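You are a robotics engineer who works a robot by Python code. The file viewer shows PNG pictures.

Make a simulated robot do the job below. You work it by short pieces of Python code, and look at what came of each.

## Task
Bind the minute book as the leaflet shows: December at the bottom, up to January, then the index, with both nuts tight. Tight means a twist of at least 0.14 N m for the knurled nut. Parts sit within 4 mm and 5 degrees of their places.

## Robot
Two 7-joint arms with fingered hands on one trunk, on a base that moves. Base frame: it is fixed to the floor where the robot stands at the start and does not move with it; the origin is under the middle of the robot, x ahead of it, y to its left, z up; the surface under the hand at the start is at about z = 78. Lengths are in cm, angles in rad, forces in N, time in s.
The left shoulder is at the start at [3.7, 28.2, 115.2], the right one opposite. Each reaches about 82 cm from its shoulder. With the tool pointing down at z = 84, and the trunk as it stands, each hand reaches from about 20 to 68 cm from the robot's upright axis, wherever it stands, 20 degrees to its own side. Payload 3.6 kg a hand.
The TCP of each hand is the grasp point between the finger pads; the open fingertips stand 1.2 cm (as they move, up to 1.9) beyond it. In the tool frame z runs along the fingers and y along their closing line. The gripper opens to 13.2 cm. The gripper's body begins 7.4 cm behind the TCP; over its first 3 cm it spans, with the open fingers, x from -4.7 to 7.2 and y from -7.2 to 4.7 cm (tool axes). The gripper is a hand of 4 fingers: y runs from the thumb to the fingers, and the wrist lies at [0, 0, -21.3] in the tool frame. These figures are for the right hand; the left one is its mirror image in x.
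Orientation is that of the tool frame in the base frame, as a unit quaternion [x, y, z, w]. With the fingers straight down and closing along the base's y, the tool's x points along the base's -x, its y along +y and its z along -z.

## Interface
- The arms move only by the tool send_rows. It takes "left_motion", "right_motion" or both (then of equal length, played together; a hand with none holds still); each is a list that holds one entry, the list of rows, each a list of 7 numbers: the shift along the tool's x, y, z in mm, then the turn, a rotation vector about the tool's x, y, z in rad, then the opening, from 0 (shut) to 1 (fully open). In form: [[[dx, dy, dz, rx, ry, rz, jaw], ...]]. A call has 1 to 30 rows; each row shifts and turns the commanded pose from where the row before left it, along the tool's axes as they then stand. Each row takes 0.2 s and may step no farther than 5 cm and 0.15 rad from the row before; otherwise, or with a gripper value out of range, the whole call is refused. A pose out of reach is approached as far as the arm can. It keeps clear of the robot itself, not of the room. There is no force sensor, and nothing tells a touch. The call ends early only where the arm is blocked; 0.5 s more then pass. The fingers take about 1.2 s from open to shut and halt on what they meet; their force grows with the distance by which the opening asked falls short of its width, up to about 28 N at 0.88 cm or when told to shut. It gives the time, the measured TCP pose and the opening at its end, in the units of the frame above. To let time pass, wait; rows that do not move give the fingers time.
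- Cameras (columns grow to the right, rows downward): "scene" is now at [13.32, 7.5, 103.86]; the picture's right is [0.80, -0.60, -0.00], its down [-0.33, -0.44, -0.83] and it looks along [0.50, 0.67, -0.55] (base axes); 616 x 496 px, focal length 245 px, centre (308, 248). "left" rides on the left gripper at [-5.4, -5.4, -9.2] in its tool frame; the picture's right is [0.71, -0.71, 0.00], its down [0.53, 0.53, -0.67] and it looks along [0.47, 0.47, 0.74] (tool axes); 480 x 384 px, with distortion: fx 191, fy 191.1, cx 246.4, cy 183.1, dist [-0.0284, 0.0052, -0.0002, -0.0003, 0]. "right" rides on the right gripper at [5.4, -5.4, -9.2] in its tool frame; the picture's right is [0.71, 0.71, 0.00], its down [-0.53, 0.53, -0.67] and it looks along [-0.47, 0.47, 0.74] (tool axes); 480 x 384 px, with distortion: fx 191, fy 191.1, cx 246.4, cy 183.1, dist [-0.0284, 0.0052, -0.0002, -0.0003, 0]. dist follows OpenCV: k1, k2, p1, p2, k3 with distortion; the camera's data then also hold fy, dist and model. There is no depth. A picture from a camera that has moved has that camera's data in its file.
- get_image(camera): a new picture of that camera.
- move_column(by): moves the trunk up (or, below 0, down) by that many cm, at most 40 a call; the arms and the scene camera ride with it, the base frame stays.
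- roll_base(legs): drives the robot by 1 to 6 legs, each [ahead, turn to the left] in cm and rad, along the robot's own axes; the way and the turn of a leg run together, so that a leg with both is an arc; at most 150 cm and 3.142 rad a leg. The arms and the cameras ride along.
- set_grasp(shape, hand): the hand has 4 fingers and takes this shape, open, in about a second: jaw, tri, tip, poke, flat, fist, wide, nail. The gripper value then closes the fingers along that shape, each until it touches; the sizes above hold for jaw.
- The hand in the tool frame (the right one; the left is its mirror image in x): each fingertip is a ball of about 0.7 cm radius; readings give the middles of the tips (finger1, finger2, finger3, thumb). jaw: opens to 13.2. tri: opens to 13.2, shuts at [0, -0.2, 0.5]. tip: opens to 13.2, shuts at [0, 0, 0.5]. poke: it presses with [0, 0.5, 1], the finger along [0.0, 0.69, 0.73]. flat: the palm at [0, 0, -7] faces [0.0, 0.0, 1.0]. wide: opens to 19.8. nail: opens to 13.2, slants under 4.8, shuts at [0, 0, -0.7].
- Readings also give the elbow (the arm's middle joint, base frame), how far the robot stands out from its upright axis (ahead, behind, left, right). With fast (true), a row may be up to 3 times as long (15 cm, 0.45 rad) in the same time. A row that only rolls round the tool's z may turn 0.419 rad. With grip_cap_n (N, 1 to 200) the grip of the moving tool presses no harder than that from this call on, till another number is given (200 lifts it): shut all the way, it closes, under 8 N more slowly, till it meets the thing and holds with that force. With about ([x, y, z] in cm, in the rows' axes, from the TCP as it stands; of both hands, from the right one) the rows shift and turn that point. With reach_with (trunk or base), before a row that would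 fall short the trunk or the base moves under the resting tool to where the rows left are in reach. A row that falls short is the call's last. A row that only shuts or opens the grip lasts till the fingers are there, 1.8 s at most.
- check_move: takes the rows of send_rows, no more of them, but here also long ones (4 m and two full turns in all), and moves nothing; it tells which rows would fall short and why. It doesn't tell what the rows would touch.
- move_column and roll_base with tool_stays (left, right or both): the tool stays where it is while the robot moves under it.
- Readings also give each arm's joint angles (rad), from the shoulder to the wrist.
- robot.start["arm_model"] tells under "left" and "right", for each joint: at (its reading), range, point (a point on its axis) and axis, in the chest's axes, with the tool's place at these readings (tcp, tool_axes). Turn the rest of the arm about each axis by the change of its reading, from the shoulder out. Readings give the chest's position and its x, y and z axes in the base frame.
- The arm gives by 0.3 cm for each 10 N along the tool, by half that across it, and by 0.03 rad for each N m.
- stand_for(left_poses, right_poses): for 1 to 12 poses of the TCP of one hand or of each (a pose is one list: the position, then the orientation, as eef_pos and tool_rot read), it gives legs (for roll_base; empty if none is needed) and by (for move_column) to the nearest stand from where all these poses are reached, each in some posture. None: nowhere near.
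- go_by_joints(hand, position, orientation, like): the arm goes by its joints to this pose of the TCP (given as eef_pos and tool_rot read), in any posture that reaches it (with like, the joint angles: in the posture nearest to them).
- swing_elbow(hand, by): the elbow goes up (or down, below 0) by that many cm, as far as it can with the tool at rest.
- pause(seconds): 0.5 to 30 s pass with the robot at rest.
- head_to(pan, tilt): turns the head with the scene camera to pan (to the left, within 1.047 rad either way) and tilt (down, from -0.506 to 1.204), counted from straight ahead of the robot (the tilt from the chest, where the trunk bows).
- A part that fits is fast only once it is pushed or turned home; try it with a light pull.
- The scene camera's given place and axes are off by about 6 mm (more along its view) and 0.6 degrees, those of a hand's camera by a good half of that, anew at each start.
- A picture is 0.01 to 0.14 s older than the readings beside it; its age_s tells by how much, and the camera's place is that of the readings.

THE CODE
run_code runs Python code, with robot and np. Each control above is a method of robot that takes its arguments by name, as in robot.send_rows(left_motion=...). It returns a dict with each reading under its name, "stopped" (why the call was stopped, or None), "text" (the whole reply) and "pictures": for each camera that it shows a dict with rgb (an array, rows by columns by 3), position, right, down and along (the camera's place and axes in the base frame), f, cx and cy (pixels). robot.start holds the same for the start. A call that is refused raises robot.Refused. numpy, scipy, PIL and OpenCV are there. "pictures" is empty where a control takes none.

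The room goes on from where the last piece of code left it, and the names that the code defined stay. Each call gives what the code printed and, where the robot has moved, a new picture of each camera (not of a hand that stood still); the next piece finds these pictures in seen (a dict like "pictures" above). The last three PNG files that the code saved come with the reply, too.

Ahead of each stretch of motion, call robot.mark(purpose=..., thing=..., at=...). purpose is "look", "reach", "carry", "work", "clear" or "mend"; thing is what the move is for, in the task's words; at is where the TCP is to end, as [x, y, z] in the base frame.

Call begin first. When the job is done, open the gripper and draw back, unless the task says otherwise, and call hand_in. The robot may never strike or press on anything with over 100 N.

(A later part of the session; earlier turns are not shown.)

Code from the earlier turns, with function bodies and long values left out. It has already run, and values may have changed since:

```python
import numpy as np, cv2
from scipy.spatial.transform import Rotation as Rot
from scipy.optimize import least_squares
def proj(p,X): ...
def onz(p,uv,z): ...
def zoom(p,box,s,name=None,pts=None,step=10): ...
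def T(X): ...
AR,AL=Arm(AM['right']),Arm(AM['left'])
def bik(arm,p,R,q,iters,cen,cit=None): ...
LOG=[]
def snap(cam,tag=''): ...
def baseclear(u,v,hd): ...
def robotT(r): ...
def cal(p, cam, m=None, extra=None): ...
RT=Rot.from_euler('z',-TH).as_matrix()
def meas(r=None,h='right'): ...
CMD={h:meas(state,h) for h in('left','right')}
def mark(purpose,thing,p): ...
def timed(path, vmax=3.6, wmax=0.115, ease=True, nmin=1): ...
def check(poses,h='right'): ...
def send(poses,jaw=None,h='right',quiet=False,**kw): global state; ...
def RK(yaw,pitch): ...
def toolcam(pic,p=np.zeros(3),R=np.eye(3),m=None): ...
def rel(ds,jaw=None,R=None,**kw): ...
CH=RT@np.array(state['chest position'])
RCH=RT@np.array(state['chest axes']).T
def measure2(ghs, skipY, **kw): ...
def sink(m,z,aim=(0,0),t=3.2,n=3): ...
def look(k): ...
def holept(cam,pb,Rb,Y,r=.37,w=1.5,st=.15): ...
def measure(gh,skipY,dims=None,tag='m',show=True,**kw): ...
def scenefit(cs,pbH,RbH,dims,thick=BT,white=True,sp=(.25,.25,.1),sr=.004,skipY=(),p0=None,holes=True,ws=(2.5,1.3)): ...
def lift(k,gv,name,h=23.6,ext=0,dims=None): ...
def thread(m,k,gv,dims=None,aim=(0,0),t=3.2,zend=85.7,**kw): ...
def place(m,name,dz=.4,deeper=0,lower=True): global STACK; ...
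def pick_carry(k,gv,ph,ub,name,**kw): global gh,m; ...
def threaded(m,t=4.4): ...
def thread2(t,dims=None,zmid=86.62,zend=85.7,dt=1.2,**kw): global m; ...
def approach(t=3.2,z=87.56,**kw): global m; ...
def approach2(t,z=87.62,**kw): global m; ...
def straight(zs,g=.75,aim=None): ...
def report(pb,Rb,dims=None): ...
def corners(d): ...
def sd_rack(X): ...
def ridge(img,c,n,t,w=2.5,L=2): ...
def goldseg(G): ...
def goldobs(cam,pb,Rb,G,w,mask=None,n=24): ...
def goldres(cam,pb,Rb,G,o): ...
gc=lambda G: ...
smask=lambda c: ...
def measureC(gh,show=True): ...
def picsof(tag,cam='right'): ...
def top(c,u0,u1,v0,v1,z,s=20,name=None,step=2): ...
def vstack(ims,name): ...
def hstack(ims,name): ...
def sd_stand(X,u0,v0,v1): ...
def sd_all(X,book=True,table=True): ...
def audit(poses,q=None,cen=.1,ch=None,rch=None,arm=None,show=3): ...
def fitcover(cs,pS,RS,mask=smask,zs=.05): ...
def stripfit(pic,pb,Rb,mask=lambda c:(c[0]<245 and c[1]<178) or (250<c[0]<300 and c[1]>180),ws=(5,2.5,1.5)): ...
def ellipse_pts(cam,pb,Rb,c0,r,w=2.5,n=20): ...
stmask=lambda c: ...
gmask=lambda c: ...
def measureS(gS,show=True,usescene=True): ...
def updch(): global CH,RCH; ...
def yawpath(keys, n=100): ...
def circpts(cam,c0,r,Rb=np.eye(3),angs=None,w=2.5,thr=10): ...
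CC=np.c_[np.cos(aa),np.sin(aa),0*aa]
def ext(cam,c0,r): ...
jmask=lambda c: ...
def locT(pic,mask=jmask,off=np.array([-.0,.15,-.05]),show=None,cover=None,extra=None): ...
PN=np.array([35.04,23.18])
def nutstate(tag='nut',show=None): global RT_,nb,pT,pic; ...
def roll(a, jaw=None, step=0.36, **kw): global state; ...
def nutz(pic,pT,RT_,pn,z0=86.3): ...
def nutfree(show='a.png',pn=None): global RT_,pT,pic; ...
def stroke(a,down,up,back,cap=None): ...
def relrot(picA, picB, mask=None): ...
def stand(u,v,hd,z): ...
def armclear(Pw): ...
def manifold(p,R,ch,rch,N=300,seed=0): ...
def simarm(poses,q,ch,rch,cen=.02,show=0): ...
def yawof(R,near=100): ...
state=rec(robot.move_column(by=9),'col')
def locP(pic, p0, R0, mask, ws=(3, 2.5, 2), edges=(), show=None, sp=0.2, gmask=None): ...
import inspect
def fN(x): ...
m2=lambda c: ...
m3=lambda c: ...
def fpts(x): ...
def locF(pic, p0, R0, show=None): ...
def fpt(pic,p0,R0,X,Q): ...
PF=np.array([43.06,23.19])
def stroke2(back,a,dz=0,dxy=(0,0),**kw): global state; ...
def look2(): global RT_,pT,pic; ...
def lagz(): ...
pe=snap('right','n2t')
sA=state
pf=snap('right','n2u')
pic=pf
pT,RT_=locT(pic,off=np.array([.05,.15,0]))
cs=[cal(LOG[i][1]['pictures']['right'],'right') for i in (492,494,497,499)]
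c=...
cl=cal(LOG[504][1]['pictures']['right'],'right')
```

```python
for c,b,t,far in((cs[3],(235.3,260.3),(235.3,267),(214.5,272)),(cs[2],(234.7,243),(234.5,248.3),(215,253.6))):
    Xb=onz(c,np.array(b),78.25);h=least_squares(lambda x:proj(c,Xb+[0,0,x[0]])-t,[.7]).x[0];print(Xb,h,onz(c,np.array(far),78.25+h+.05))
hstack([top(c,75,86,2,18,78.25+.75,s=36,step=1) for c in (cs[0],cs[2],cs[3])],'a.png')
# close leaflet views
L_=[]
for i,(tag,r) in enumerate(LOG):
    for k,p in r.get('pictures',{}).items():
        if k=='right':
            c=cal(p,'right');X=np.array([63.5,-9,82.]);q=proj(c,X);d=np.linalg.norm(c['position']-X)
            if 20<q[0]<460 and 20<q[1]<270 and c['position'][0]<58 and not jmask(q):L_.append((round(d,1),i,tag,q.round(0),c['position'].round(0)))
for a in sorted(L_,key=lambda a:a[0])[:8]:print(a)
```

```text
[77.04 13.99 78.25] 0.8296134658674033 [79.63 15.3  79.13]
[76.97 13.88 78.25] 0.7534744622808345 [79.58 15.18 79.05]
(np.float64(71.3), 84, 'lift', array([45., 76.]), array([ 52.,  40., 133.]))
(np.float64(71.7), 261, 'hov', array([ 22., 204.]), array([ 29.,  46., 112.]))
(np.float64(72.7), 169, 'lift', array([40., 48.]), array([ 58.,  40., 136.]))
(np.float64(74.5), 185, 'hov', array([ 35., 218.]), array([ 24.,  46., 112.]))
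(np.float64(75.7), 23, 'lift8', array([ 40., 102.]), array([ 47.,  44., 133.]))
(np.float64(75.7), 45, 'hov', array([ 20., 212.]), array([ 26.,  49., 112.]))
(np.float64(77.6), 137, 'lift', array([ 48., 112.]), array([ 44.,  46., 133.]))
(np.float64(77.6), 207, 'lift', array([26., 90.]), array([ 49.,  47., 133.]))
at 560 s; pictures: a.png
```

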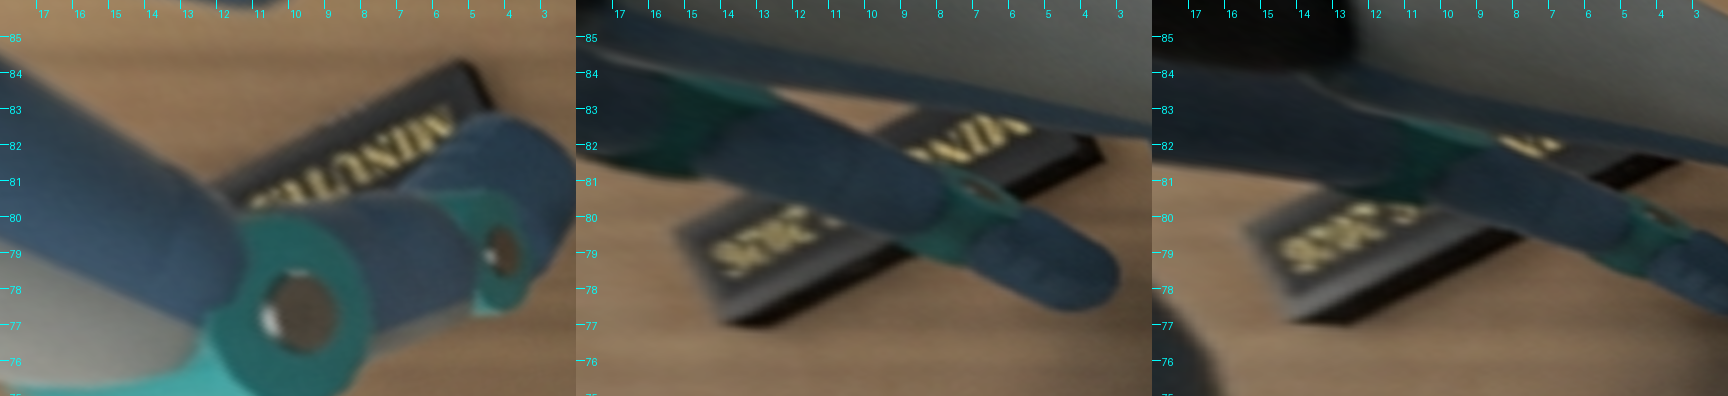

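```python
updch();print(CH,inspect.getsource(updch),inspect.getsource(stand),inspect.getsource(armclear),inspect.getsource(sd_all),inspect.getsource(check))
print(AR.__dict__.keys() if hasattr(AR,'__dict__') else None)
for i in (485,487,491,493,496,498,502,503):
    r=LOG[i][1];print(i,r['right_joint angles'],T(r['right_elbow']).round(1),T(r['chest position']).round(1),yawof(meas(r)[1],90))
```

```text
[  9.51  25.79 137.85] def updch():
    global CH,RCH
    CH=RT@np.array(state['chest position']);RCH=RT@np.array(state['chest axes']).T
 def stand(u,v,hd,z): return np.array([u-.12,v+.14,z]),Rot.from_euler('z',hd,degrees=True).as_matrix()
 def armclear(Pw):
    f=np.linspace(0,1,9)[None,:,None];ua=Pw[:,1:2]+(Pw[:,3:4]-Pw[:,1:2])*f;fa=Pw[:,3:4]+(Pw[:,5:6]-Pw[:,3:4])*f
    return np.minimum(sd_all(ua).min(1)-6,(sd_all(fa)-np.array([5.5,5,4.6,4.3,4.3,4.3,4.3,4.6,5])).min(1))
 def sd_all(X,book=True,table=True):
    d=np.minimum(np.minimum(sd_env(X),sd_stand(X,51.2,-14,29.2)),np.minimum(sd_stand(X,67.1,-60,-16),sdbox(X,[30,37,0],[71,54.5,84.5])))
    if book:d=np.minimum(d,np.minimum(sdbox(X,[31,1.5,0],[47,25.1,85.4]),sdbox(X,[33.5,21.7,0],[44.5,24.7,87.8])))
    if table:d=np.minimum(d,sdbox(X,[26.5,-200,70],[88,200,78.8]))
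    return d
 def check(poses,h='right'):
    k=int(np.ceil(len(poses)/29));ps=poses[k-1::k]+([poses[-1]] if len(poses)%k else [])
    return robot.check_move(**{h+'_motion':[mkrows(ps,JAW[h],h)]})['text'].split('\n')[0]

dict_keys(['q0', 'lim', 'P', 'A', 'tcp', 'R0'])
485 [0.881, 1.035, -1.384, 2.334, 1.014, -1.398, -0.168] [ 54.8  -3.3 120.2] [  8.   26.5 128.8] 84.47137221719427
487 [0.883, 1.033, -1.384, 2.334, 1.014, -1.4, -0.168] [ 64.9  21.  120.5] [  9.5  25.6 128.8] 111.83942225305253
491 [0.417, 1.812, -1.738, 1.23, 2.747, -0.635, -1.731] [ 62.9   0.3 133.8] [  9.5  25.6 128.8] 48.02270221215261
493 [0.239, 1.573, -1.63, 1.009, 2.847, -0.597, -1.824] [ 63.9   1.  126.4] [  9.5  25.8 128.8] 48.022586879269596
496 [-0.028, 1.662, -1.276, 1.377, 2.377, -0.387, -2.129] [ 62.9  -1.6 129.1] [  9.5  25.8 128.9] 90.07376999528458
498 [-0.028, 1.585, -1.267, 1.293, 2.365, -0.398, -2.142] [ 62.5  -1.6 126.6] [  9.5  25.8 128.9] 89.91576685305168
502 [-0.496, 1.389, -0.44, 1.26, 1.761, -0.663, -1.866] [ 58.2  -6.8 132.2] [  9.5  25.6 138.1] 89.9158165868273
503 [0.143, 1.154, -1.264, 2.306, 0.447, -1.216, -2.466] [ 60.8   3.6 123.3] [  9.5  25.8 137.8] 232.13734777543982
at 560 s; pictures: none, as the robot has not moved
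```

```python
print('shoulder',CH+RCH@AR.P[1])
p0,R0=CMD['right'];y0=yawof(R0,50);print(p0,y0);q0=state['right_joint angles']
PL0=np.array([80.68,9.75]);
def rep(o):
    return 'err %.2f arm %.1f hand %.1f marg %.2f'%(max(a[1] for a in o),min(a[2] for a in o),min(a[3] for a in o),min(a[5] for a in o)),o[-1][0].round(2),o[-1][4].round(0)
for yg in (26.1,116.1,71.1):
  for nm,mid in (('over',[((52,23,97),.2),((60,21,108),.45),((69,17,110.5),.7),((78,12,102),.9)]),('round',[((55,38,99),.3),((70,38,104.5),.6),((79,21,102),.9)])):
    keys=[(p0,y0),(p0+[0,0,2.5],y0)]+[(p,y0+(yg-y0)*f) for p,f in mid]+[(np.r_[PL0,90],yg)]
    ps=timed(yawpath(keys));o=simarm(ps,q0,CH,RCH);print(yg,nm,len(ps),*rep(o))
    for dz in (0,-4,-8):
        ps2=[(np.r_[PL0,z],RK(yg,0)) for z in np.linspace(90+dz,79.45,6)];o2=simarm([ps2[0]]*3+ps2,o[-1][0],CH+[0,0,dz],RCH)[2:];print('     dz',dz,*rep(o2))
```

```text
shoulder [ 35.5   15.54 139.98]
[43.15 22.97 87.53] 49.70422048691765
26.1 over 20 err 0.00 arm 5.7 hand 3.2 marg 0.07 [-0.21  0.88  0.31  1.17  0.92 -1.37 -0.75] [ 55.  -1. 119.]
     dz 0 err 0.00 arm -0.3 hand 2.6 marg 0.57 [ 0.05  0.77  0.2   0.61  0.87 -1.07 -1.01] [ 56.   6. 116.]
     dz -4 err 0.00 arm -2.0 hand 2.6 marg 0.64 [-0.08  0.81  0.23  0.89  0.88 -1.2  -0.88] [ 55.   3. 113.]
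     dz -8 err 0.00 arm -3.3 hand 2.6 marg 0.64 [-0.16  0.85  0.27  1.08  0.91 -1.31 -0.79] [ 55.   0. 110.]
26.1 round 24 err 0.00 arm 5.2 hand 3.5 marg 0.01 [-0.19  0.83  0.37  1.18  0.86 -1.41 -0.79] [ 54.  -1. 118.]
     dz 0 err 0.00 arm -0.5 hand 2.6 marg 0.57 [ 0.06  0.75  0.27  0.61  0.81 -1.09 -1.03] [ 56.   7. 116.]
     dz -4 err 0.00 arm -2.4 hand 2.6 marg 0.60 [-0.07  0.78  0.3   0.89  0.82 -1.23 -0.9 ] [ 55.   3. 112.]
     dz -8 err 0.00 arm -3.8 hand 2.6 marg 0.60 [-0.15  0.81  0.34  1.08  0.84 -1.34 -0.82] [ 55.   1. 109.]
116.1 over 20 err 0.00 arm 7.4 hand 3.2 marg 0.11 [-0.24  1.04  0.06  1.17  1.16 -1.21 -2.23] [ 57.  -3. 122.]
     dz 0 err 0.00 arm 0.5 hand 5.4 marg 0.47 [ 0.05  0.85 -0.06  0.61  1.11 -1.   -2.53] [ 57.   6. 117.]
     dz -4 err 0.00 arm -0.6 hand 5.4 marg 0.63 [-0.09  0.93 -0.03  0.89  1.11 -1.09 -2.37] [ 57.   1. 115.]
     dz -8 err 0.00 arm -1.5 hand 5.4 marg 0.73 [-0.19  1.    0.02  1.08  1.14 -1.17 -2.28] [ 57.  -1. 113.]
116.1 round 24 err 0.00 arm 7.5 hand 3.7 marg 0.12 [-0.24  1.05  0.05  1.17  1.17 -1.2  -2.23] [ 57.  -3. 123.]
     dz 0 err 0.00 arm 0.5 hand 5.4 marg 0.48 [ 0.05  0.85 -0.08  0.61  1.12 -0.99 -2.53] [ 57.   6. 117.]
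     dz -4 err 0.00 arm -0.6 hand 5.4 marg 0.63 [-0.09  0.94 -0.04  0.89  1.13 -1.09 -2.37] [ 57.   1. 115.]
     dz -8 err 0.00 arm -1.4 hand 5.4 marg 0.73 [-0.19  1.01  0.01  1.08  1.15 -1.16 -2.27] [ 57.  -1. 113.]
71.1 over 20 err 0.00 arm 6.6 hand 3.2 marg 0.11 [-0.23  0.97  0.18  1.17  1.05 -1.29 -1.49] [ 56.  -2. 121.]
     dz 0 err 0.00 arm 0.1 hand 5.4 marg 0.57 [ 0.05  0.81  0.06  0.61  1.   -1.03 -1.77] [ 57.   6. 117.]
     dz -4 err 0.00 arm -1.3 hand 5.4 marg 0.72 [-0.09  0.87  0.1   0.89  1.   -1.15 -1.62] [ 56.   2. 114.]
     dz -8 err 0.00 arm -2.4 hand 5.4 marg 0.72 [-0.18  0.93  0.14  1.08  1.03 -1.24 -1.53] [ 56.  -1. 112.]
71.1 round 24 err 0.00 arm 6.5 hand 3.7 marg 0.07 [-0.23  0.95  0.21  1.17  1.02 -1.31 -1.5 ] [ 56.  -2. 120.]
     dz 0 err 0.00 arm 0.0 hand 5.4 marg 0.57 [ 0.05  0.8   0.09  0.61  0.97 -1.04 -1.77] [ 57.   6. 117.]
     dz -4 err 0.00 arm -1.5 hand 5.4 marg 0.70 [-0.09  0.86  0.12  0.89  0.98 -1.16 -1.63] [ 56.   2. 114.]
     dz -8 err 0.00 arm -2.6 hand 5.4 marg 0.70 [-0.18  0.92  0.17  1.08  1.01 -1.25 -1.54] [ 56.  -1. 111.]
at 560 s; pictures: none, as the robot has not moved
```

```python
def swing(p,R,q,ch,rch,dz,n=40):
    # follow the self-motion till the elbow has risen by dz
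    q=np.array(q,float);z0=None
    def el(q):
        qq,e,Ps=bik(AR,((p-ch)@rch)[None],(rch.T@R)[None],q[None],4,np.array([0.]));return qq[0],(Ps[0,3]@rch.T+ch)
    q,E=el(q);z0=E[2]
    for i in range(400):
        J=[]
        best=None
        for j in (2,4):
            for s in(1,-1):
                d=np.zeros(7);d[j]=s*.04;q2,E2=el(q+d)
                if best is None or np.sign(dz)*E2[2]>np.sign(dz)*best[1][2]:best=(q2,E2)
        if abs(best[1][2]-E[2])<1e-3:break
        q,E=best
        if abs(E[2]-z0)>=abs(dz):break
    return q,E
PLT=np.array([35.985,11.75])
for yg in (26.1,71.1):
    mid=[((52,23,97),.2),((60,21,108),.45),((69,17,110.5),.7),((78,12,102),.9)]
    keys=[(p0,y0),(p0+[0,0,2.5],y0)]+[(p,y0+(yg-y0)*f) for p,f in mid]+[(np.r_[PL0,90],yg)]
    ps=timed(yawpath(keys));o=simarm(ps,q0,CH,RCH)
    for dz in (6,10,14):
        q1,E=swing(*ps[-1],o[-1][0],CH,RCH,dz)
        ps2=[(np.r_[PL0,z],RK(yg,0)) for z in np.linspace(90,79.45,6)];o2=simarm(ps2,q1,CH,RCH);print(yg,'swing',dz,E.round(0),*rep(o2))
        yp=yg+153.3
        kb=[(np.r_[PL0,79.45],yg),(np.r_[PL0,85],yg),((79,11,101),yg+15),((69,13,110.5),yg+45),((59,14,107.5),yg+80),((49,13,96),yg+120),(np.r_[PLT,89.5],yp)]
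        pb_=timed(yawpath(kb));o3=simarm(pb_,o2[-1][0],CH,RCH);print('      back',len(pb_),*rep(o3))
```

```text
26.1 swing 6 [ 58.  -3. 125.] err 0.00 arm 1.0 hand 2.6 marg 0.57 [ 0.05  0.9  -0.23  0.61  1.26 -0.95 -0.93] [ 58.   5. 118.]
      back 30 err 0.00 arm 1.7 hand 2.9 marg 0.05 [-0.65  0.99 -0.84  2.39  0.04 -1.22 -1.86] [ 48. -11. 123.]
26.1 swing 10 [ 61.  -2. 129.] err 0.00 arm 1.9 hand 2.6 marg 0.58 [ 0.09  0.98 -0.52  0.61  1.52 -0.86 -0.91] [ 59.   5. 120.]
      back 30 err 78.61 arm 2.7 hand 2.9 marg 0.00 [-1.15  2.57 -0.04  2.51  2.48  1.44 -3.  ] [ 62.  18. 151.]
26.1 swing 14 [ 63.   1. 133.] err 0.00 arm 2.9 hand 2.6 marg 0.58 [ 0.19  1.06 -0.99  0.62  1.92 -0.73 -0.94] [ 61.   6. 121.]
      back 30 err 0.29 arm 3.8 hand 2.9 marg 0.00 [-0.27  1.16 -1.3   2.4  -0.01 -1.22 -1.48] [ 56.  -5. 124.]
71.1 swing 6 [ 60.  -3. 127.] err 0.00 arm 1.4 hand 5.4 marg 0.57 [ 0.07  0.94 -0.37  0.61  1.38 -0.91 -1.71] [ 59.   5. 119.]
      back 30 err 0.27 arm 2.2 hand 3.2 marg 0.00 [-0.62  1.02 -0.88  2.39  0.04 -1.22 -2.6 ] [ 49. -11. 123.]
71.1 swing 10 [ 62.  -1. 131.] err 0.00 arm 2.4 hand 5.4 marg 0.58 [ 0.12  1.02 -0.71  0.61  1.68 -0.81 -1.7 ] [ 60.   6. 120.]
      back 30 err 71.21 arm 3.1 hand 3.2 marg 0.00 [-1.15  2.57 -0.09  2.51  2.13  1.12 -3.  ] [ 62.  18. 151.]
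71.1 swing 14 [ 65.   4. 135.] err 0.00 arm 3.5 hand 5.4 marg 0.57 [ 0.31  1.1  -1.38  0.62  2.3  -0.64 -1.81] [ 62.   8. 123.]
      back 30 err 1.32 arm 4.5 hand 3.2 marg 0.00 [ 0.13  1.17 -1.77  2.4  -0.06 -1.23 -1.94] [ 60.   2. 123.]
at 560 s; pictures: none, as the robot has not moved
```

```python
r=LOG[498][1];ch=RT@np.array(r['chest position']);rch=RT@np.array(r['chest axes']).T
print('nut2 pick',rep(simarm([meas(r)],r['right_joint angles'],ch,rch)))
SE0=np.array([80.3,40.1])
def best(p,R,ch,rch):
    rng=np.random.default_rng(0);N=300;q0=np.array([.3,1.2,-.9,1.,1.6,-.8,-1.])+rng.standard_normal((N,7))*[.5,.4,.8,.3,.8,.3,1]
    q,e,Ps=bik(AR,np.tile((p-ch)@rch,(N,1)),np.tile(rch.T@R,(N,1,1)),np.clip(q0,AR.lim[:,0],AR.lim[:,1]),25,np.zeros(N));ok=(e<.05)&(q[:,5]<0)
    if not ok.any():return 'none'
    Pw=Ps[ok]@rch.T+ch;c=armclear(Pw);q=q[ok];out=[]
    for q3 in (0,-.5,-1,-1.5):
        i=np.abs(q[:,2]-q3).argmin();out.append('%.1f(q3 %.1f q5 %.1f)'%(c[i],q[i,2],q[i,4]))
    return ' '.join(out)+' q4 %.2f'%q[0,3]
for hd in (60.6,70,78):
    for z in (139.5,137.8,134,129):
        ch,rch=stand(9.5,25.65,hd,z)
        print(hd,z,'plate',best(np.r_[PL0,79.45],RK(50,0),ch,rch),'| seal',best(np.r_[SE0,79.45],RK(50,0),ch,rch))
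```

```text
nut2 pick ('err 0.00 arm 1.6 hand 0.7 marg 0.50', array([-0.03,  1.58, -1.26,  1.28,  2.37, -0.4 , -2.14]), array([ 62.,  -2., 126.]))
60.6 139.5 plate 1.2(q3 -0.0 q5 1.1) 1.8(q3 -0.5 q5 1.5) 2.3(q3 -1.0 q5 2.0) 2.7(q3 -1.5 q5 2.5) q4 0.36 | seal none
60.6 137.8 plate 0.3(q3 0.0 q5 1.1) 1.8(q3 -0.5 q5 1.5) 2.9(q3 -1.0 q5 1.9) 3.6(q3 -1.5 q5 2.4) q4 0.60 | seal none
60.6 134 plate -0.7(q3 -0.0 q5 1.1) 1.7(q3 -0.5 q5 1.5) 3.4(q3 -1.0 q5 1.9) 4.3(q3 -1.5 q5 2.3) q4 0.88 | seal none
60.6 129 plate -1.3(q3 -0.0 q5 1.2) 1.9(q3 -0.5 q5 1.6) 3.7(q3 -1.0 q5 1.9) 4.6(q3 -1.5 q5 2.2) q4 1.11 | seal -2.6(q3 0.0 q5 0.6) -1.1(q3 -0.5 q5 1.0) 0.8(q3 -1.0 q5 1.4) 2.4(q3 -1.5 q5 1.9) q4 0.60
70 139.5 plate 1.5(q3 0.0 q5 1.3) 2.6(q3 -0.5 q5 1.8) 3.4(q3 -1.0 q5 2.3) 3.8(q3 -1.5 q5 2.8) q4 0.54 | seal none
70 137.8 plate 1.2(q3 0.0 q5 1.3) 2.9(q3 -0.5 q5 1.8) 3.9(q3 -1.0 q5 2.2) 4.5(q3 -1.5 q5 2.8) q4 0.70 | seal none
70 134 plate 1.0(q3 -0.0 q5 1.4) 3.3(q3 -0.5 q5 1.8) 4.5(q3 -1.0 q5 2.2) 5.2(q3 -1.5 q5 2.7) q4 0.94 | seal -0.4(q3 -0.0 q5 0.8) 1.2(q3 -0.5 q5 1.2) 3.0(q3 -1.0 q5 1.6) 4.4(q3 -1.5 q5 2.0) q4 0.62
70 129 plate 1.1(q3 0.0 q5 1.4) 3.9(q3 -0.5 q5 1.9) 5.0(q3 -1.0 q5 2.3) 5.6(q3 -1.5 q5 2.7) q4 1.16 | seal -3.1(q3 0.0 q5 0.8) 0.4(q3 -0.5 q5 1.2) 3.0(q3 -1.0 q5 1.6) 4.7(q3 -1.5 q5 1.9) q4 0.93
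78 139.5 plate 2.1(q3 0.0 q5 1.5) 3.0(q3 -0.5 q5 2.0) 3.7(q3 -1.0 q5 2.6) 3.9(q3 -1.2 q5 2.9) q4 0.52 | seal none
78 137.8 plate 2.2(q3 -0.0 q5 1.5) 3.4(q3 -0.5 q5 2.0) 4.3(q3 -1.0 q5 2.6) 4.5(q3 -1.2 q5 2.9) q4 0.69 | seal 2.0(q3 -0.0 q5 0.9) 3.3(q3 -0.5 q5 1.3) 4.5(q3 -1.0 q5 1.8) 5.5(q3 -1.5 q5 2.2) q4 0.53
78 134 plate 2.3(q3 -0.0 q5 1.6) 4.1(q3 -0.5 q5 2.1) 5.1(q3 -1.0 q5 2.6) 5.3(q3 -1.2 q5 2.9) q4 0.94 | seal -0.3(q3 -0.0 q5 0.9) 2.6(q3 -0.5 q5 1.3) 4.6(q3 -1.0 q5 1.7) 6.1(q3 -1.5 q5 2.1) q4 0.84
78 129 plate 2.9(q3 0.0 q5 1.7) 4.8(q3 -0.5 q5 2.2) 5.6(q3 -1.0 q5 2.7) 6.1(q3 -1.7 q5 -2.8) q4 1.15 | seal -1.6(q3 0.0 q5 1.0) 2.6(q3 -0.5 q5 1.4) 4.8(q3 -1.0 q5 1.7) 6.4(q3 -1.5 q5 2.0) q4 1.08
at 560 s; pictures: none, as the robot has not moved
```

```python
print(robotT(state))
for hd in (60.6,70,75,77,78,80):print(hd,baseclear(9.5,25.65,hd))
```

```text
[ 9.46 25.65  1.06]
60.6 5.593817315967225
70 4.8490541310297814
75 4.12415740203695
77 3.7717698747182133
78 3.5824023645604726
80 3.177608249567566
at 560 s; pictures: none, as the robot has not moved
```

```python
def afterturn(p,y,dh):
    c=np.array([9.46,25.65,0]);return c+Rot.from_euler('z',dh,degrees=True).apply(p-c),y+dh
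HD=77.;ch,rch=stand(9.5,25.65,HD,137.85)
pl=p0+[0,0,5];ol=simarm([(p0+[0,0,z],R0) for z in (1,3,5)],q0,CH,RCH);print(*rep(ol))
p1,y1=afterturn(pl,y0,HD-60.6);print(p1,y1,ch+rch@AR.P[1])
for yg in (26.1,71.1,116.1):
  for nm,mid in (('over',[((53,29,96.5),.2),((62,24,108),.45),((70,19,110.5),.7),((78.5,12,102),.9)]),('round',[((57,38,98),.3),((71,36,104),.6),((79.5,21,101),.9)])):
    keys=[(p1,y1)]+[(p,y1+(yg-y1)*f) for p,f in mid]+[(np.r_[PL0,90],yg)]
    ps=timed(yawpath(keys));o=simarm(ps,ol[-1][0],ch,rch);print(yg,nm,len(ps),*rep(o))
    for dz in (0,7):
        q1,E=swing(*ps[-1],o[-1][0],ch,rch,dz) if dz else (o[-1][0],o[-1][4])
        ps2=[(np.r_[PL0,z],RK(yg,0)) for z in np.linspace(90,79.45,6)];o2=simarm(ps2,q1,ch,rch);print('    swing',dz,E.round(0),*rep(o2))
        yp=yg+153.3
        kb=[(np.r_[PL0,79.45],yg),(np.r_[PL0,85],yg),((79,10.5,101),yg+15),((69,11,110.5),yg+45),((59,11,107.5),yg+80),((49,11,96),yg+120),(np.r_[PLT,89.5],yp)]
        pb_=timed(yawpath(kb));o3=simarm(pb_,o2[-1][0],ch,rch);print('      back',len(pb_),*rep(o3))
```

```text
err 0.00 arm 17.0 hand 8.2 marg 0.14 [-0.51  0.61 -0.37  2.38  0.34 -1.65 -0.07] [ 42.  -6. 114.]
[42.54 32.59 92.53] 66.10422048691765 [ 37.21  23.39 139.98]
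26.1 over 20 err 0.00 arm 6.9 hand 2.5 marg 0.08 [-0.67  0.79  0.59  1.22  1.09 -1.24 -0.81] [ 55.   1. 122.]
    swing 0 [ 55.   1. 122.] err 0.00 arm 0.2 hand 2.6 marg 0.48 [-0.37  0.75  0.47  0.7   1.05 -1.02 -1.07] [ 57.   8. 117.]
      back 30 err 23.20 arm 0.8 hand 2.9 marg 0.00 [-1.15 -0.05 -0.13  2.37  0.14 -1.02 -2.97] [ 25.  -4. 122.]
    swing 7 [ 60.   1. 129.] err 0.00 arm 1.9 hand 2.6 marg 0.35 [-0.41  0.9   0.03  0.69  1.47 -0.86 -1.01] [ 59.   8. 120.]
      back 30 err 23.20 arm 2.6 hand 2.9 marg 0.00 [-1.15 -0.05 -0.13  2.37  0.14 -1.02 -2.97] [ 25.  -4. 122.]
26.1 round 21 err 0.00 arm 6.2 hand 2.5 marg 0.14 [-0.63  0.74  0.67  1.23  1.01 -1.31 -0.84] [ 54.   1. 120.]
    swing 0 [ 54.   1. 120.] err 0.00 arm -0.2 hand 2.6 marg 0.52 [-0.35  0.72  0.57  0.7   0.96 -1.05 -1.1 ] [ 56.   9. 116.]
      back 30 err 23.20 arm 0.3 hand 2.9 marg 0.00 [-1.15 -0.05 -0.13  2.37  0.14 -1.02 -2.97] [ 25.  -4. 122.]
    swing 7 [ 59.   0. 127.] err 0.00 arm 1.6 hand 2.6 marg 0.36 [-0.41  0.87  0.13  0.69  1.38 -0.89 -1.02] [ 59.   8. 119.]
      back 30 err 23.20 arm 2.3 hand 2.9 marg 0.00 [-1.15 -0.05 -0.13  2.37  0.14 -1.02 -2.97] [ 25.  -4. 122.]
71.1 over 20 err 0.00 arm 7.7 hand 2.6 marg 0.01 [-0.72  0.87  0.48  1.22  1.2  -1.16 -1.55] [ 56.   0. 124.]
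    swing 0 [ 56.   0. 124.] err 0.00 arm 0.6 hand 5.4 marg 0.43 [-0.39  0.79  0.35  0.7   1.16 -0.98 -1.83] [ 57.   8. 118.]
      back 30 err 16.72 arm 1.3 hand 3.2 marg 0.00 [-1.15  0.58 -0.46  2.32 -0.08 -0.98 -2.92] [ 42.  -9. 127.]
    swing 7 [ 61.   2. 131.] err 0.00 arm 2.4 hand 5.4 marg 0.33 [-0.41  0.95 -0.1   0.69  1.6  -0.81 -1.79] [ 60.   8. 121.]
      back 30 err 16.72 arm 3.1 hand 3.2 marg 0.00 [-1.15  0.58 -0.46  2.32 -0.08 -0.98 -2.92] [ 42.  -9. 127.]
71.1 round 21 err 0.00 arm 7.3 hand 2.5 marg 0.14 [-0.69  0.83  0.54  1.22  1.14 -1.21 -1.57] [ 56.   1. 123.]
    swing 0 [ 56.   1. 123.] err 0.00 arm 0.4 hand 5.4 marg 0.46 [-0.38  0.77  0.42  0.7   1.1  -1.   -1.85] [ 57.   8. 117.]
      back 30 err 16.72 arm 1.0 hand 3.2 marg 0.00 [-1.15  0.58 -0.46  2.32 -0.08 -0.98 -2.92] [ 42.  -9. 127.]
    swing 7 [ 60.   1. 130.] err 0.00 arm 2.1 hand 5.4 marg 0.34 [-0.41  0.92 -0.02  0.69  1.52 -0.84 -1.79] [ 59.   8. 120.]
      back 30 err 16.72 arm 2.8 hand 3.2 marg 0.00 [-1.15  0.58 -0.46  2.32 -0.08 -0.98 -2.92] [ 42.  -9. 127.]
116.1 over 20 err 1.54 arm 8.0 hand 2.5 marg 0.00 [-0.73  0.89  0.45  1.22  1.24 -1.13 -2.33] [ 57.   0. 124.]
    swing 0 [ 57.   0. 124.] err 0.00 arm 0.8 hand 5.4 marg 0.39 [-0.4   0.8   0.32  0.69  1.2  -0.96 -2.61] [ 58.   8. 118.]
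      back 30 err 31.76 arm 1.5 hand 3.2 marg 0.00 [-0.85  1.01 -0.95  2.33 -0.25 -1.07 -3.  ] [ 55.  -3. 127.]
    swing 7 [ 61.   2. 131.] err 0.00 arm 2.5 hand 5.4 marg 0.33 [-0.41  0.96 -0.15  0.69  1.64 -0.79 -2.58] [ 60.   8. 121.]
      back 30 err 31.76 arm 3.2 hand 3.2 marg 0.00 [-0.85  1.01 -0.95  2.33 -0.25 -1.07 -3.  ] [ 55.  -3. 127.]
116.1 round 21 err 0.00 arm 8.2 hand 2.5 marg 0.14 [-0.74  0.91  0.42  1.22  1.26 -1.11 -2.32] [ 57.   0. 125.]
    swing 0 [ 57.   0. 125.] err 0.00 arm 0.9 hand 5.4 marg 0.40 [-0.4   0.81  0.29  0.69  1.22 -0.95 -2.61] [ 58.   8. 118.]
      back 30 err 31.76 arm 1.6 hand 3.2 marg 0.00 [-0.85  1.01 -0.95  2.33 -0.25 -1.07 -3.  ] [ 55.  -3. 127.]
    swing 7 [ 62.   2. 132.] err 0.00 arm 2.6 hand 5.4 marg 0.33 [-0.41  0.97 -0.18  0.69  1.67 -0.78 -2.58] [ 60.   8. 121.]
      back 30 err 31.76 arm 3.3 hand 3.2 marg 0.00 [-0.85  1.01 -0.95  2.33 -0.25 -1.07 -3.  ] [ 55.  -3. 127.]
at 560 s; pictures: none, as the robot has not moved
```

```python
def simarm2(poses,q,ch,rch):
    # denser steps so the IK keeps up
    from scipy.spatial.transform import Slerp
    ps=[poses[0]]
    for (pa,Ra),(pb,Rb) in zip(poses[:-1],poses[1:]):
        ps.append(((pa+pb)/2,Slerp([0,1],Rot.from_matrix([Ra,Rb]))(.5).as_matrix()));ps.append((pb,Rb))
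    return simarm(ps,q,ch,rch,cen=.01)
SLT=np.array([41.78,11.70])
def seq(HD,Z,yg,dz,ys,verbose=True):
    ch,rch=stand(9.5,25.65,HD,Z);p1,y1=afterturn(p0+[0,0,5 if Z>137 else 8],y0,HD-60.6);p1=p1+[0,0,Z-137.85]
    keys=[(p1,y1)]+[(p,y1+(yg-y1)*f) for p,f in [((56,25,97),.2),((64,22,108),.45),((71,17,110),.7),((78.5,12,102),.9)]]+[(np.r_[PL0,90],yg)]
    ps=timed(yawpath(keys));o=simarm2(ps,ol[-1][0],ch,rch);print(HD,Z,yg,'out',len(ps),*rep(o))
    q1,E=swing(*ps[-1],o[-1][0],ch,rch,dz)
    o2=simarm([(np.r_[PL0,z],RK(yg,0)) for z in np.linspace(90,79.45,6)],q1,ch,rch);print('    pick',E.round(0),*rep(o2));yp=yg+153.3
    kb=[(np.r_[PL0,79.45],yg),(np.r_[PL0,85],yg),((79,10.5,101),yg+15),((70,11,110),yg+45),((61,11,106.5),yg+80),((51,11,95),yg+120),((41,11.5,90.5),yg+148),(np.r_[PLT,89],yp),(np.r_[PLT,86.5],yp)]
    pb_=timed(yawpath(kb));o3=simarm2(pb_,o2[-1][0],ch,rch);print('    back',len(pb_),*rep(o3))
    ks=[(np.r_[PLT,87],yp),(np.r_[PLT,90],yp),((46,20,93),yp-(yp-ys)*.25),((57,36,97),yp-(yp-ys)*.6),((71,41,96),yp-(yp-ys)*.9),(np.r_[SE0,88],ys),(np.r_[SE0,79.45],ys)]
    ps4=timed(yawpath(ks));o4=simarm2(ps4,o3[-1][0],ch,rch);print('    seal',len(ps4),*rep(o4),'pick clear %.1f'%o4[-1][2])
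    kr=[(np.r_[SE0,79.45],ys),(np.r_[SE0,86],ys),((71,41,96),ys+20),((57,36,97),ys+70),((47,22,93),ys+140),(np.r_[SLT,89],ys+180),(np.r_[SLT,86.5],ys+180)]
    ps5=timed(yawpath(kr));o5=simarm2(ps5,o4[-1][0],ch,rch);print('    sback',len(ps5),*rep(o5))
seq(60.6,137.85,26.1,14,15);seq(68,135,26.1,14,15);seq(68,135,26.1,18,15);seq(72,136,26.1,16,15)
```

```text
60.6 137.85 26.1 out 20 err 0.00 arm 5.7 hand 0.6 marg 0.09 [-0.21  0.88  0.32  1.17  0.92 -1.37 -0.76] [ 55.  -1. 119.]
    pick [ 63.   1. 133.] err 0.00 arm 2.8 hand 2.6 marg 0.57 [ 0.19  1.06 -0.97  0.61  1.92 -0.74 -0.95] [ 61.   7. 121.]
    back 31 err 0.00 arm 3.7 hand 1.8 marg 0.09 [-0.21  1.12 -1.36  2.28 -0.01 -1.15 -1.44] [ 56.  -4. 122.]
    seal 32 err 6.13 arm 1.7 hand 1.2 marg 0.00 [ 0.76  0.51 -0.62  0.03  1.14 -0.95 -0.5 ] [ 56.  30. 120.] pick clear 3.3
    sback 34 err 5.92 arm 1.8 hand 1.0 marg 0.00 [-0.    1.28 -1.51  2.26  0.07 -0.98 -1.62] [ 60.  -1. 126.]
68 135 26.1 out 20 err 0.00 arm 5.3 hand 0.6 marg 0.05 [-0.47  0.87  0.51  1.3   1.01 -1.39 -0.74] [ 55.  -2. 118.]
    pick [ 63.   0. 132.] err 0.00 arm 2.9 hand 2.6 marg 0.60 [-0.23  1.15 -0.47  0.88  1.68 -0.77 -0.8 ] [ 61.   4. 121.]
    back 31 err 13.38 arm 3.6 hand 1.8 marg 0.00 [-1.12  0.53 -0.39  2.35  0.03 -1.12 -2.37] [ 35. -13. 123.]
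    seal 32 err 3.99 arm 0.4 hand 1.2 marg 0.00 [ 0.53  0.59  0.35  0.38  0.36 -1.14 -0.49] [ 58.  28. 115.] pick clear 1.3
    sback 34 err 0.00 arm 0.4 hand 1.0 marg 0.00 [-0.86  1.07 -0.62  2.34  0.13 -1.02 -2.12] [ 52.  -9. 125.]
68 135 26.1 out 20 err 0.00 arm 5.3 hand 0.6 marg 0.05 [-0.47  0.87  0.51  1.3   1.01 -1.39 -0.74] [ 55.  -2. 118.]
    pick [ 66.   7. 136.] err 0.00 arm 4.7 hand 2.6 marg 0.46 [ 0.07  1.31 -1.28  0.9   2.4  -0.52 -1.01] [ 64.   8. 125.]
    back 31 err 87.27 arm 5.5 hand 1.8 marg 0.00 [-1.15  2.57 -0.16  2.51  2.2   1.61 -3.  ] [ 62.  25. 149.]
    seal 32 err 82.90 arm 11.1 hand 1.2 marg 0.00 [-1.15  2.57  0.45  1.34  2.86 -0.26 -0.51] [ 62.  27. 149.] pick clear 21.6
    sback 34 err 68.96 arm 10.5 hand 1.0 marg 0.00 [-1.15  2.57 -0.12  2.51  2.29  1.25 -3.  ] [ 62.  25. 149.]
72 136 26.1 out 20 err 0.00 arm 6.2 hand 0.6 marg 0.04 [-0.58  0.85  0.54  1.28  1.06 -1.32 -0.75] [ 55.  -1. 120.]
    pick [ 66.   6. 136.] err 0.00 arm 4.2 hand 2.6 marg 0.54 [-0.2   1.24 -0.87  0.84  2.18 -0.58 -0.98] [ 63.   8. 124.]
    back 31 err 21.18 arm 5.1 hand 1.8 marg 0.00 [ 0.7   0.57 -2.57  2.33  2.86  1.44 -3.  ] [ 56.  33. 115.]
    seal 32 err 79.00 arm 5.7 hand 1.2 marg 0.00 [ 0.78  0.89 -2.2   0.5   2.86 -0.67 -0.53] [ 62.  31. 122.] pick clear 5.7
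    sback 34 err 5.64 arm 7.0 hand 1.0 marg 0.00 [ 0.58  1.03 -2.52  2.29 -0.34 -1.17 -0.62] [ 65.  23. 122.]
at 560 s; pictures: none, as the robot has not moved
```

```python
yg=26.1
keys=[(p0,y0),(p0+[0,0,3],y0)]+[(p,y0+(yg-y0)*f) for p,f in [((52,23,97.5),.15),((60.5,21,108.5),.4),((70,17,111.5),.7),((79,12,103),.9)]]+[(np.r_[PL0,89],yg)]
ps=timed(yawpath(keys));o=simarm(ps,q0,CH,RCH,show=2);print(rep(o))
q1,E=swing(*ps[-1],o[-1][0],CH,RCH,14)
o2=simarm([(np.r_[PL0,z],RK(yg,0)) for z in np.linspace(89,79.45,4)],q1,CH,RCH,show=1);yp=yg+153.3
kb=[(np.r_[PL0,79.45],yg),(np.r_[PL0,86],yg),((80,11,102),yg+15),((70,13,111),yg+45),((60,14,107.5),yg+80),((50,13,96),yg+120),((41,12,91),yg+148),(np.r_[PLT,89],yp)]
pb_=timed(yawpath(kb));o3=simarm(pb_,o2[-1][0],CH,RCH,show=2);print(rep(o3))
```

```text
0 [43.2 23.  88.7] yaw 50 [-0.51  0.58 -0.41  2.25  0.3  -1.53 -0.1 ] err 0.0 arm 17.2 hand 8.3 marg 0.27 elbow [ 42.  -6. 114.]
2 [45.7 23.  93.7] yaw 49 [-0.49  0.64 -0.28  2.38  0.43 -1.67 -0.09] err 0.0 arm 17.7 hand 8.6 marg 0.13 elbow [ 44.  -6. 115.]
4 [51.8 23.  97.3] yaw 46 [-0.44  0.73 -0.07  2.37  0.65 -1.73 -0.11] err 0.0 arm 14.3 hand 5.1 marg 0.14 elbow [ 47.  -6. 116.]
6 [ 55.9  22.4 103.1] yaw 44 [-0.4   0.82  0.15  2.4   0.88 -1.85 -0.09] err 0.0 arm 14.2 hand 4.4 marg 0.11 elbow [ 50.  -5. 118.]
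8 [ 60.3  21.  108.4] yaw 40 [-0.38  0.9   0.38  2.36  1.09 -1.94 -0.1 ] err 0.0 arm 14.3 hand 3.9 marg 0.06 elbow [ 53.  -5. 120.]
10 [ 66.5  18.6 110.9] yaw 36 [-0.39  0.98  0.54  2.18  1.18 -1.94 -0.19] err 0.0 arm 15.2 hand 4.3 marg 0.06 elbow [ 54.  -6. 123.]
12 [ 72.8  15.6 110.6] yaw 32 [-0.39  1.03  0.59  1.94  1.17 -1.88 -0.35] err 0.0 arm 16.0 hand 5.9 marg 0.13 elbow [ 55.  -6. 124.]
14 [ 77.5  13.1 106. ] yaw 29 [-0.37  1.03  0.53  1.69  1.09 -1.74 -0.51] err 0.0 arm 15.5 hand 6.2 marg 0.27 elbow [ 56.  -5. 124.]
16 [79.7 11.1 99.6] yaw 28 [-0.32  0.98  0.43  1.48  1.02 -1.59 -0.62] err 0.0 arm 12.0 hand 4.5 marg 0.42 elbow [ 55.  -4. 122.]
18 [80.6 10.  92.7] yaw 26 [-0.24  0.91  0.34  1.27  0.95 -1.43 -0.71] err 0.0 arm 7.4 hand 3.9 marg 0.58 elbow [ 55.  -2. 120.]
20 [80.7  9.8 89. ] yaw 26 [-0.19  0.87  0.29  1.14  0.92 -1.34 -0.77] err 0.0 arm 5.0 hand 4.9 marg 0.66 elbow [ 55.  -1. 118.]
('err 0.00 arm 5.0 hand 3.4 marg 0.06', array([-0.19,  0.87,  0.29,  1.14,  0.92, -1.34, -0.77]), array([ 55.,  -1., 118.]))
0 [80.7  9.8 89. ] yaw 26 [ 0.19  1.46 -1.17  1.16  1.98 -0.65 -0.67] err 0.0 arm 9.6 hand 4.9 marg 0.88 elbow [ 64.   2. 133.]
1 [80.7  9.8 85.8] yaw 26 [ 0.2   1.36 -1.16  1.03  1.99 -0.65 -0.73] err 0.0 arm 7.9 hand 4.2 marg 0.88 elbow [ 63.   3. 129.]
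2 [80.7  9.8 82.6] yaw 26 [ 0.2   1.23 -1.15  0.86  2.   -0.66 -0.82] err 0.0 arm 5.8 hand 3.4 marg 0.83 elbow [ 63.   4. 126.]
3 [80.7  9.8 79.4] yaw 26 [ 0.22  1.08 -1.11  0.62  2.04 -0.7  -0.96] err 0.0 arm 3.1 hand 2.6 marg 0.58 elbow [ 61.   7. 122.]
0 [80.7  9.8 80.6] yaw 26 [ 0.21  1.14 -1.13  0.72  2.02 -0.68 -0.9 ] err 0.0 arm 4.0 hand 2.9 marg 0.69 elbow [ 62.   6. 123.]
2 [80.7  9.8 86.5] yaw 26 [ 0.19  1.38 -1.16  1.06  1.98 -0.65 -0.72] err 0.0 arm 8.2 hand 4.3 marg 0.88 elbow [ 63.   3. 130.]
4 [80.5 10.1 93.4] yaw 30 [ 0.19  1.6  -1.15  1.31  1.98 -0.66 -0.68] err 0.0 arm 11.7 hand 3.9 marg 0.89 elbow [ 64.   1. 137.]
6 [ 80.2  10.8 100.3] yaw 38 [ 0.19  1.79 -1.11  1.5   2.01 -0.71 -0.78] err 0.0 arm 16.4 hand 5.9 marg 0.77 elbow [ 63.   0. 143.]
8 [ 77.6  11.7 106.5] yaw 50 [ 0.19  2.   -1.08  1.72  2.06 -0.71 -0.92] err 0.0 arm 20.3 hand 6.5 marg 0.57 elbow [ 61.   0. 149.]
10 [ 72.7  12.6 110.3] yaw 63 [ 0.2   2.18 -1.1   1.97  2.05 -0.64 -1.03] err 0.0 arm 22.2 hand 5.6 marg 0.39 elbow [ 59.   0. 154.]
12 [ 68.5  13.2 110.9] yaw 76 [ 0.19  2.25 -1.1   2.15  1.95 -0.57 -1.1 ] err 0.0 arm 22.1 hand 4.5 marg 0.31 elbow [ 57.   1. 156.]
14 [ 64.8  13.7 109.8] yaw 89 [ 0.14  2.27 -1.09  2.28  1.75 -0.5  -1.1 ] err 0.0 arm 21.0 hand 3.3 marg 0.23 elbow [ 57.   1. 156.]
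16 [ 61.3  14.  108.2] yaw 101 [ 0.08  2.24 -1.07  2.39  1.45 -0.47 -1.  ] err 0.0 arm 19.8 hand 3.1 marg 0.12 elbow [ 58.   1. 155.]
18 [ 58.   13.9 105.9] yaw 114 [ 0.04  2.15 -1.08  2.47  1.09 -0.51 -0.88] err 0.0 arm 18.5 hand 4.1 marg 0.04 elbow [ 60.   1. 153.]
20 [ 54.9  13.6 101.9] yaw 127 [ 0.    1.97 -1.12  2.49  0.76 -0.62 -0.85] err 0.0 arm 16.3 hand 4.7 marg 0.02 elbow [ 62.  -0. 148.]
22 [51.8 13.2 97.7] yaw 139 [-0.05  1.78 -1.16  2.47  0.53 -0.75 -0.93] err 0.0 arm 14.5 hand 5.3 marg 0.04 elbow [ 62.  -1. 142.]
24 [48.3 12.8 94.8] yaw 152 [-0.08  1.62 -1.21  2.46  0.37 -0.87 -1.07] err 0.0 arm 16.0 hand 6.4 marg 0.05 elbow [ 62.  -2. 137.]
26 [44.8 12.4 92.8] yaw 165 [-0.1   1.49 -1.28  2.45  0.23 -0.98 -1.22] err 0.0 arm 16.9 hand 8.0 marg 0.06 elbow [ 61.  -3. 133.]
28 [39.3 11.9 90.3] yaw 176 [-0.14  1.28 -1.38  2.42  0.06 -1.13 -1.36] err 0.0 arm 16.6 hand 11.2 marg 0.10 elbow [ 59.  -3. 127.]
30 [36.  11.8 89. ] yaw 179 [-0.16  1.16 -1.42  2.38 -0.02 -1.21 -1.39] err 0.0 arm 14.3 hand 13.5 marg 0.13 elbow [ 57.  -3. 123.]
('err 0.00 arm 4.0 hand 2.9 marg 0.02', array([-0.16,  1.16, -1.42,  2.38, -0.02, -1.21, -1.39]), array([ 57.,  -3., 123.]))
at 560 s; pictures: none, as the robot has not moved
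```

```python
keys=[(p0,y0),(p0+[0,0,3],y0)]+[(p,y0+(yg-y0)*f) for p,f in [((52,23.5,97.5),.15),((60.5,22,108),.4),((70,17.5,110.8),.7),((79,12,103),.9)]]+[(np.r_[PL0,88],yg)]
ps=timed(yawpath(keys));o=simarm(ps,q0,CH,RCH);print(rep(o));ck=check(ps);print(ck)
if 'short' not in ck.lower() or 'no row' in ck.lower():
    mark('reach','title plate',np.r_[PL0,88])
    n=len(ps);jw=list(np.interp(np.arange(n),[0,2,8,n],[4.2,4.2,7,7])/13.2)
    send(ps,jaw=jw);pic=snap('right','plh');print(T(state['right_elbow']))
    c=toolcam(pic,*meas());top(c,73,88,1,19,79.05,s=40,name='a.png',step=1)
```

```text
('err 0.00 arm 4.3 hand 3.2 marg 0.05', array([-0.17,  0.85,  0.29,  1.1 ,  0.9 , -1.33, -0.79]), array([ 55.,  -0., 118.]))
every row is in reach
t=564.2 n=21 at [80.46  9.83 87.75] dp [-0.22  0.08 -0.25] drot(mrad) [ 1.89 -0.66 -3.85] w 6.9 q [-0.204, 0.956, 0.119, 1.108, 1.065, -1.225, -0.717] chest 137.91
[ 56.11  -1.04 120.11]
at 564 s; pictures: scene, right, a.png
```

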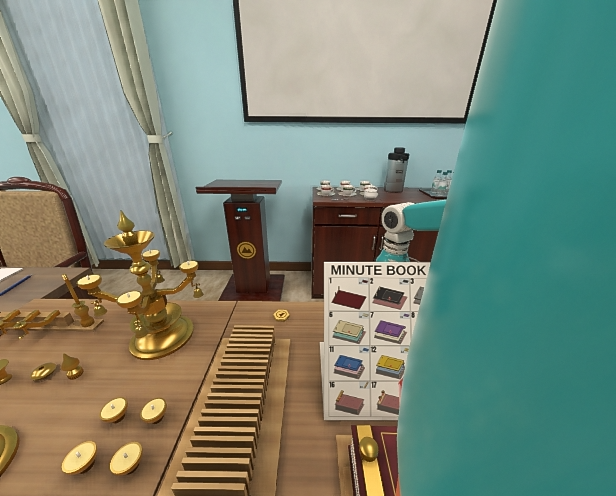

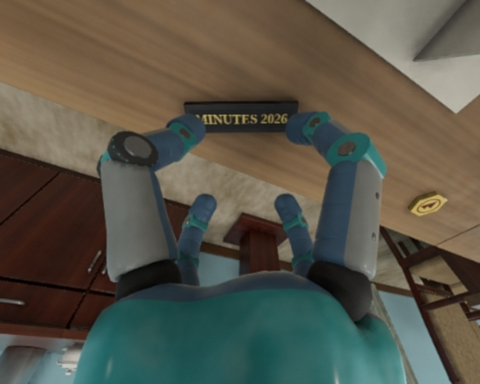

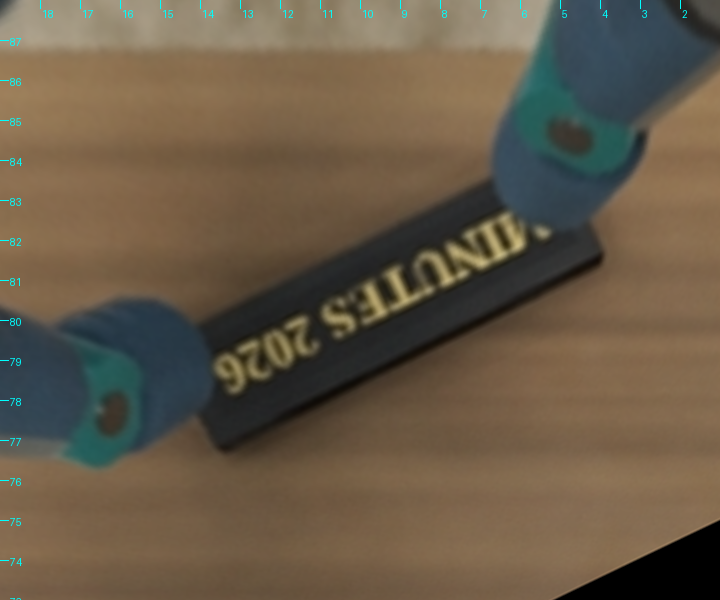

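```python
zoom(pic,(175,90,310,145),10,'a.png',step=5);zoom(pic,(400,180,460,230),12,'b.png',step=5)
ph,Rh_=meas();print(ph)
```

```text
[80.46  9.83 87.75]
at 564 s; pictures: a.png, b.png
```

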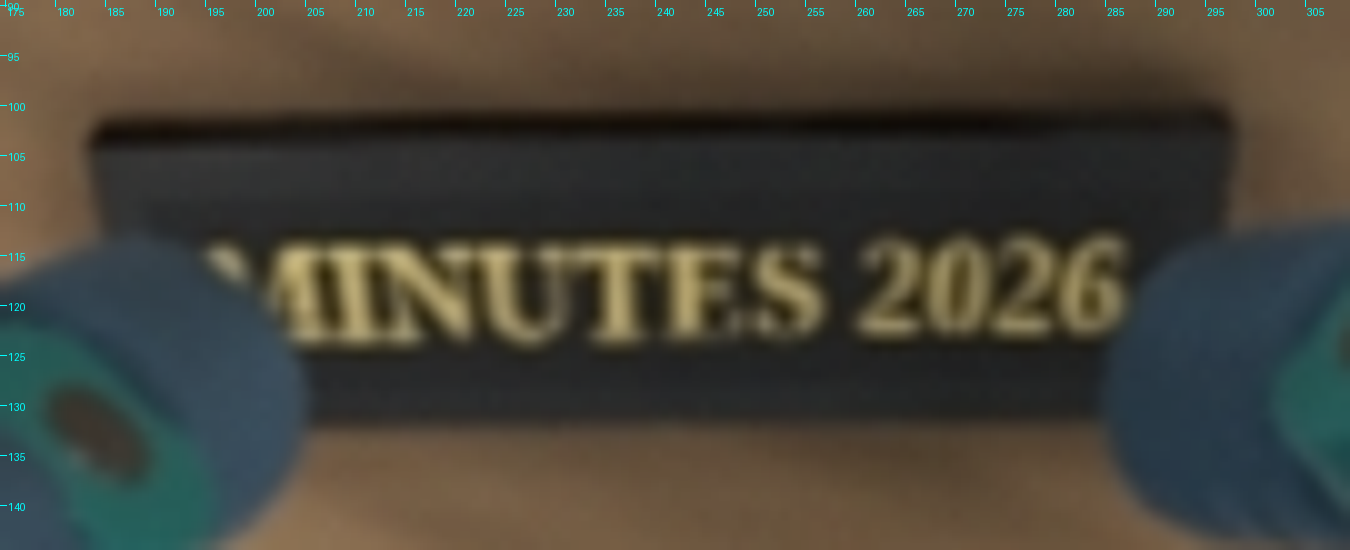

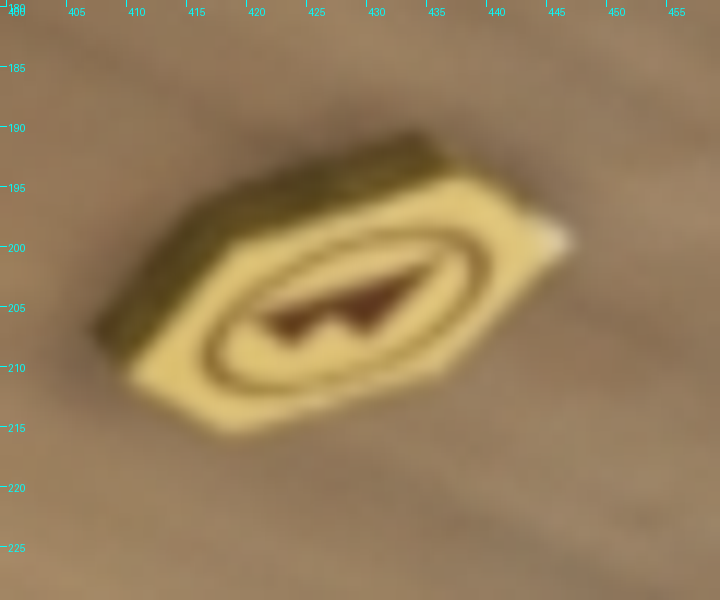

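```python
c=toolcam(pic,ph,Rh_)
for zt in (79.05,79.2):
    A,Bq,F1,F2=onz(c,np.array([[183.2,104.8],[298.4,102.8],[210,132.3],[280,131.8]]),zt)
    d=(A-Bq);L=np.linalg.norm(d);d/=L;nn=np.array([-d[1],d[0],0]);W=np.mean([(F1-A)@nn,(F2-A)@nn]);cen=(A+Bq)/2+nn*W/2
    print(zt,'L',L,'W',W,(F1-A)@nn,(F2-A)@nn,'ang',np.degrees(np.arctan2(d[1],d[0])),'centre',cen, proj(c,np.array([A,Bq])-[0,0,.8]))
top(c,75,86,34,46,79.05,s=50,name='a.png',step=1)
sc=cal(snap('scene','plh'),'scene');zoom(sc,(265,300,300,330),20,'b.png',step=5)
```

```text
79.05 L 10.888282583585195 W 2.922720470034925 2.8892342443474632 2.956206695722387 ang -63.06157942153537 centre [80.57  9.44 79.05] [[185.22 101.83]
 [296.7   99.88]]
79.2 L 10.799094714414428 W 2.8987799441619813 2.8655680101355534 2.931991878188409 ang -63.06157942153537 centre [80.51  9.42 79.2 ] [[185.23 101.81]
 [296.69  99.86]]
at 564 s; pictures: a.png, b.png
```

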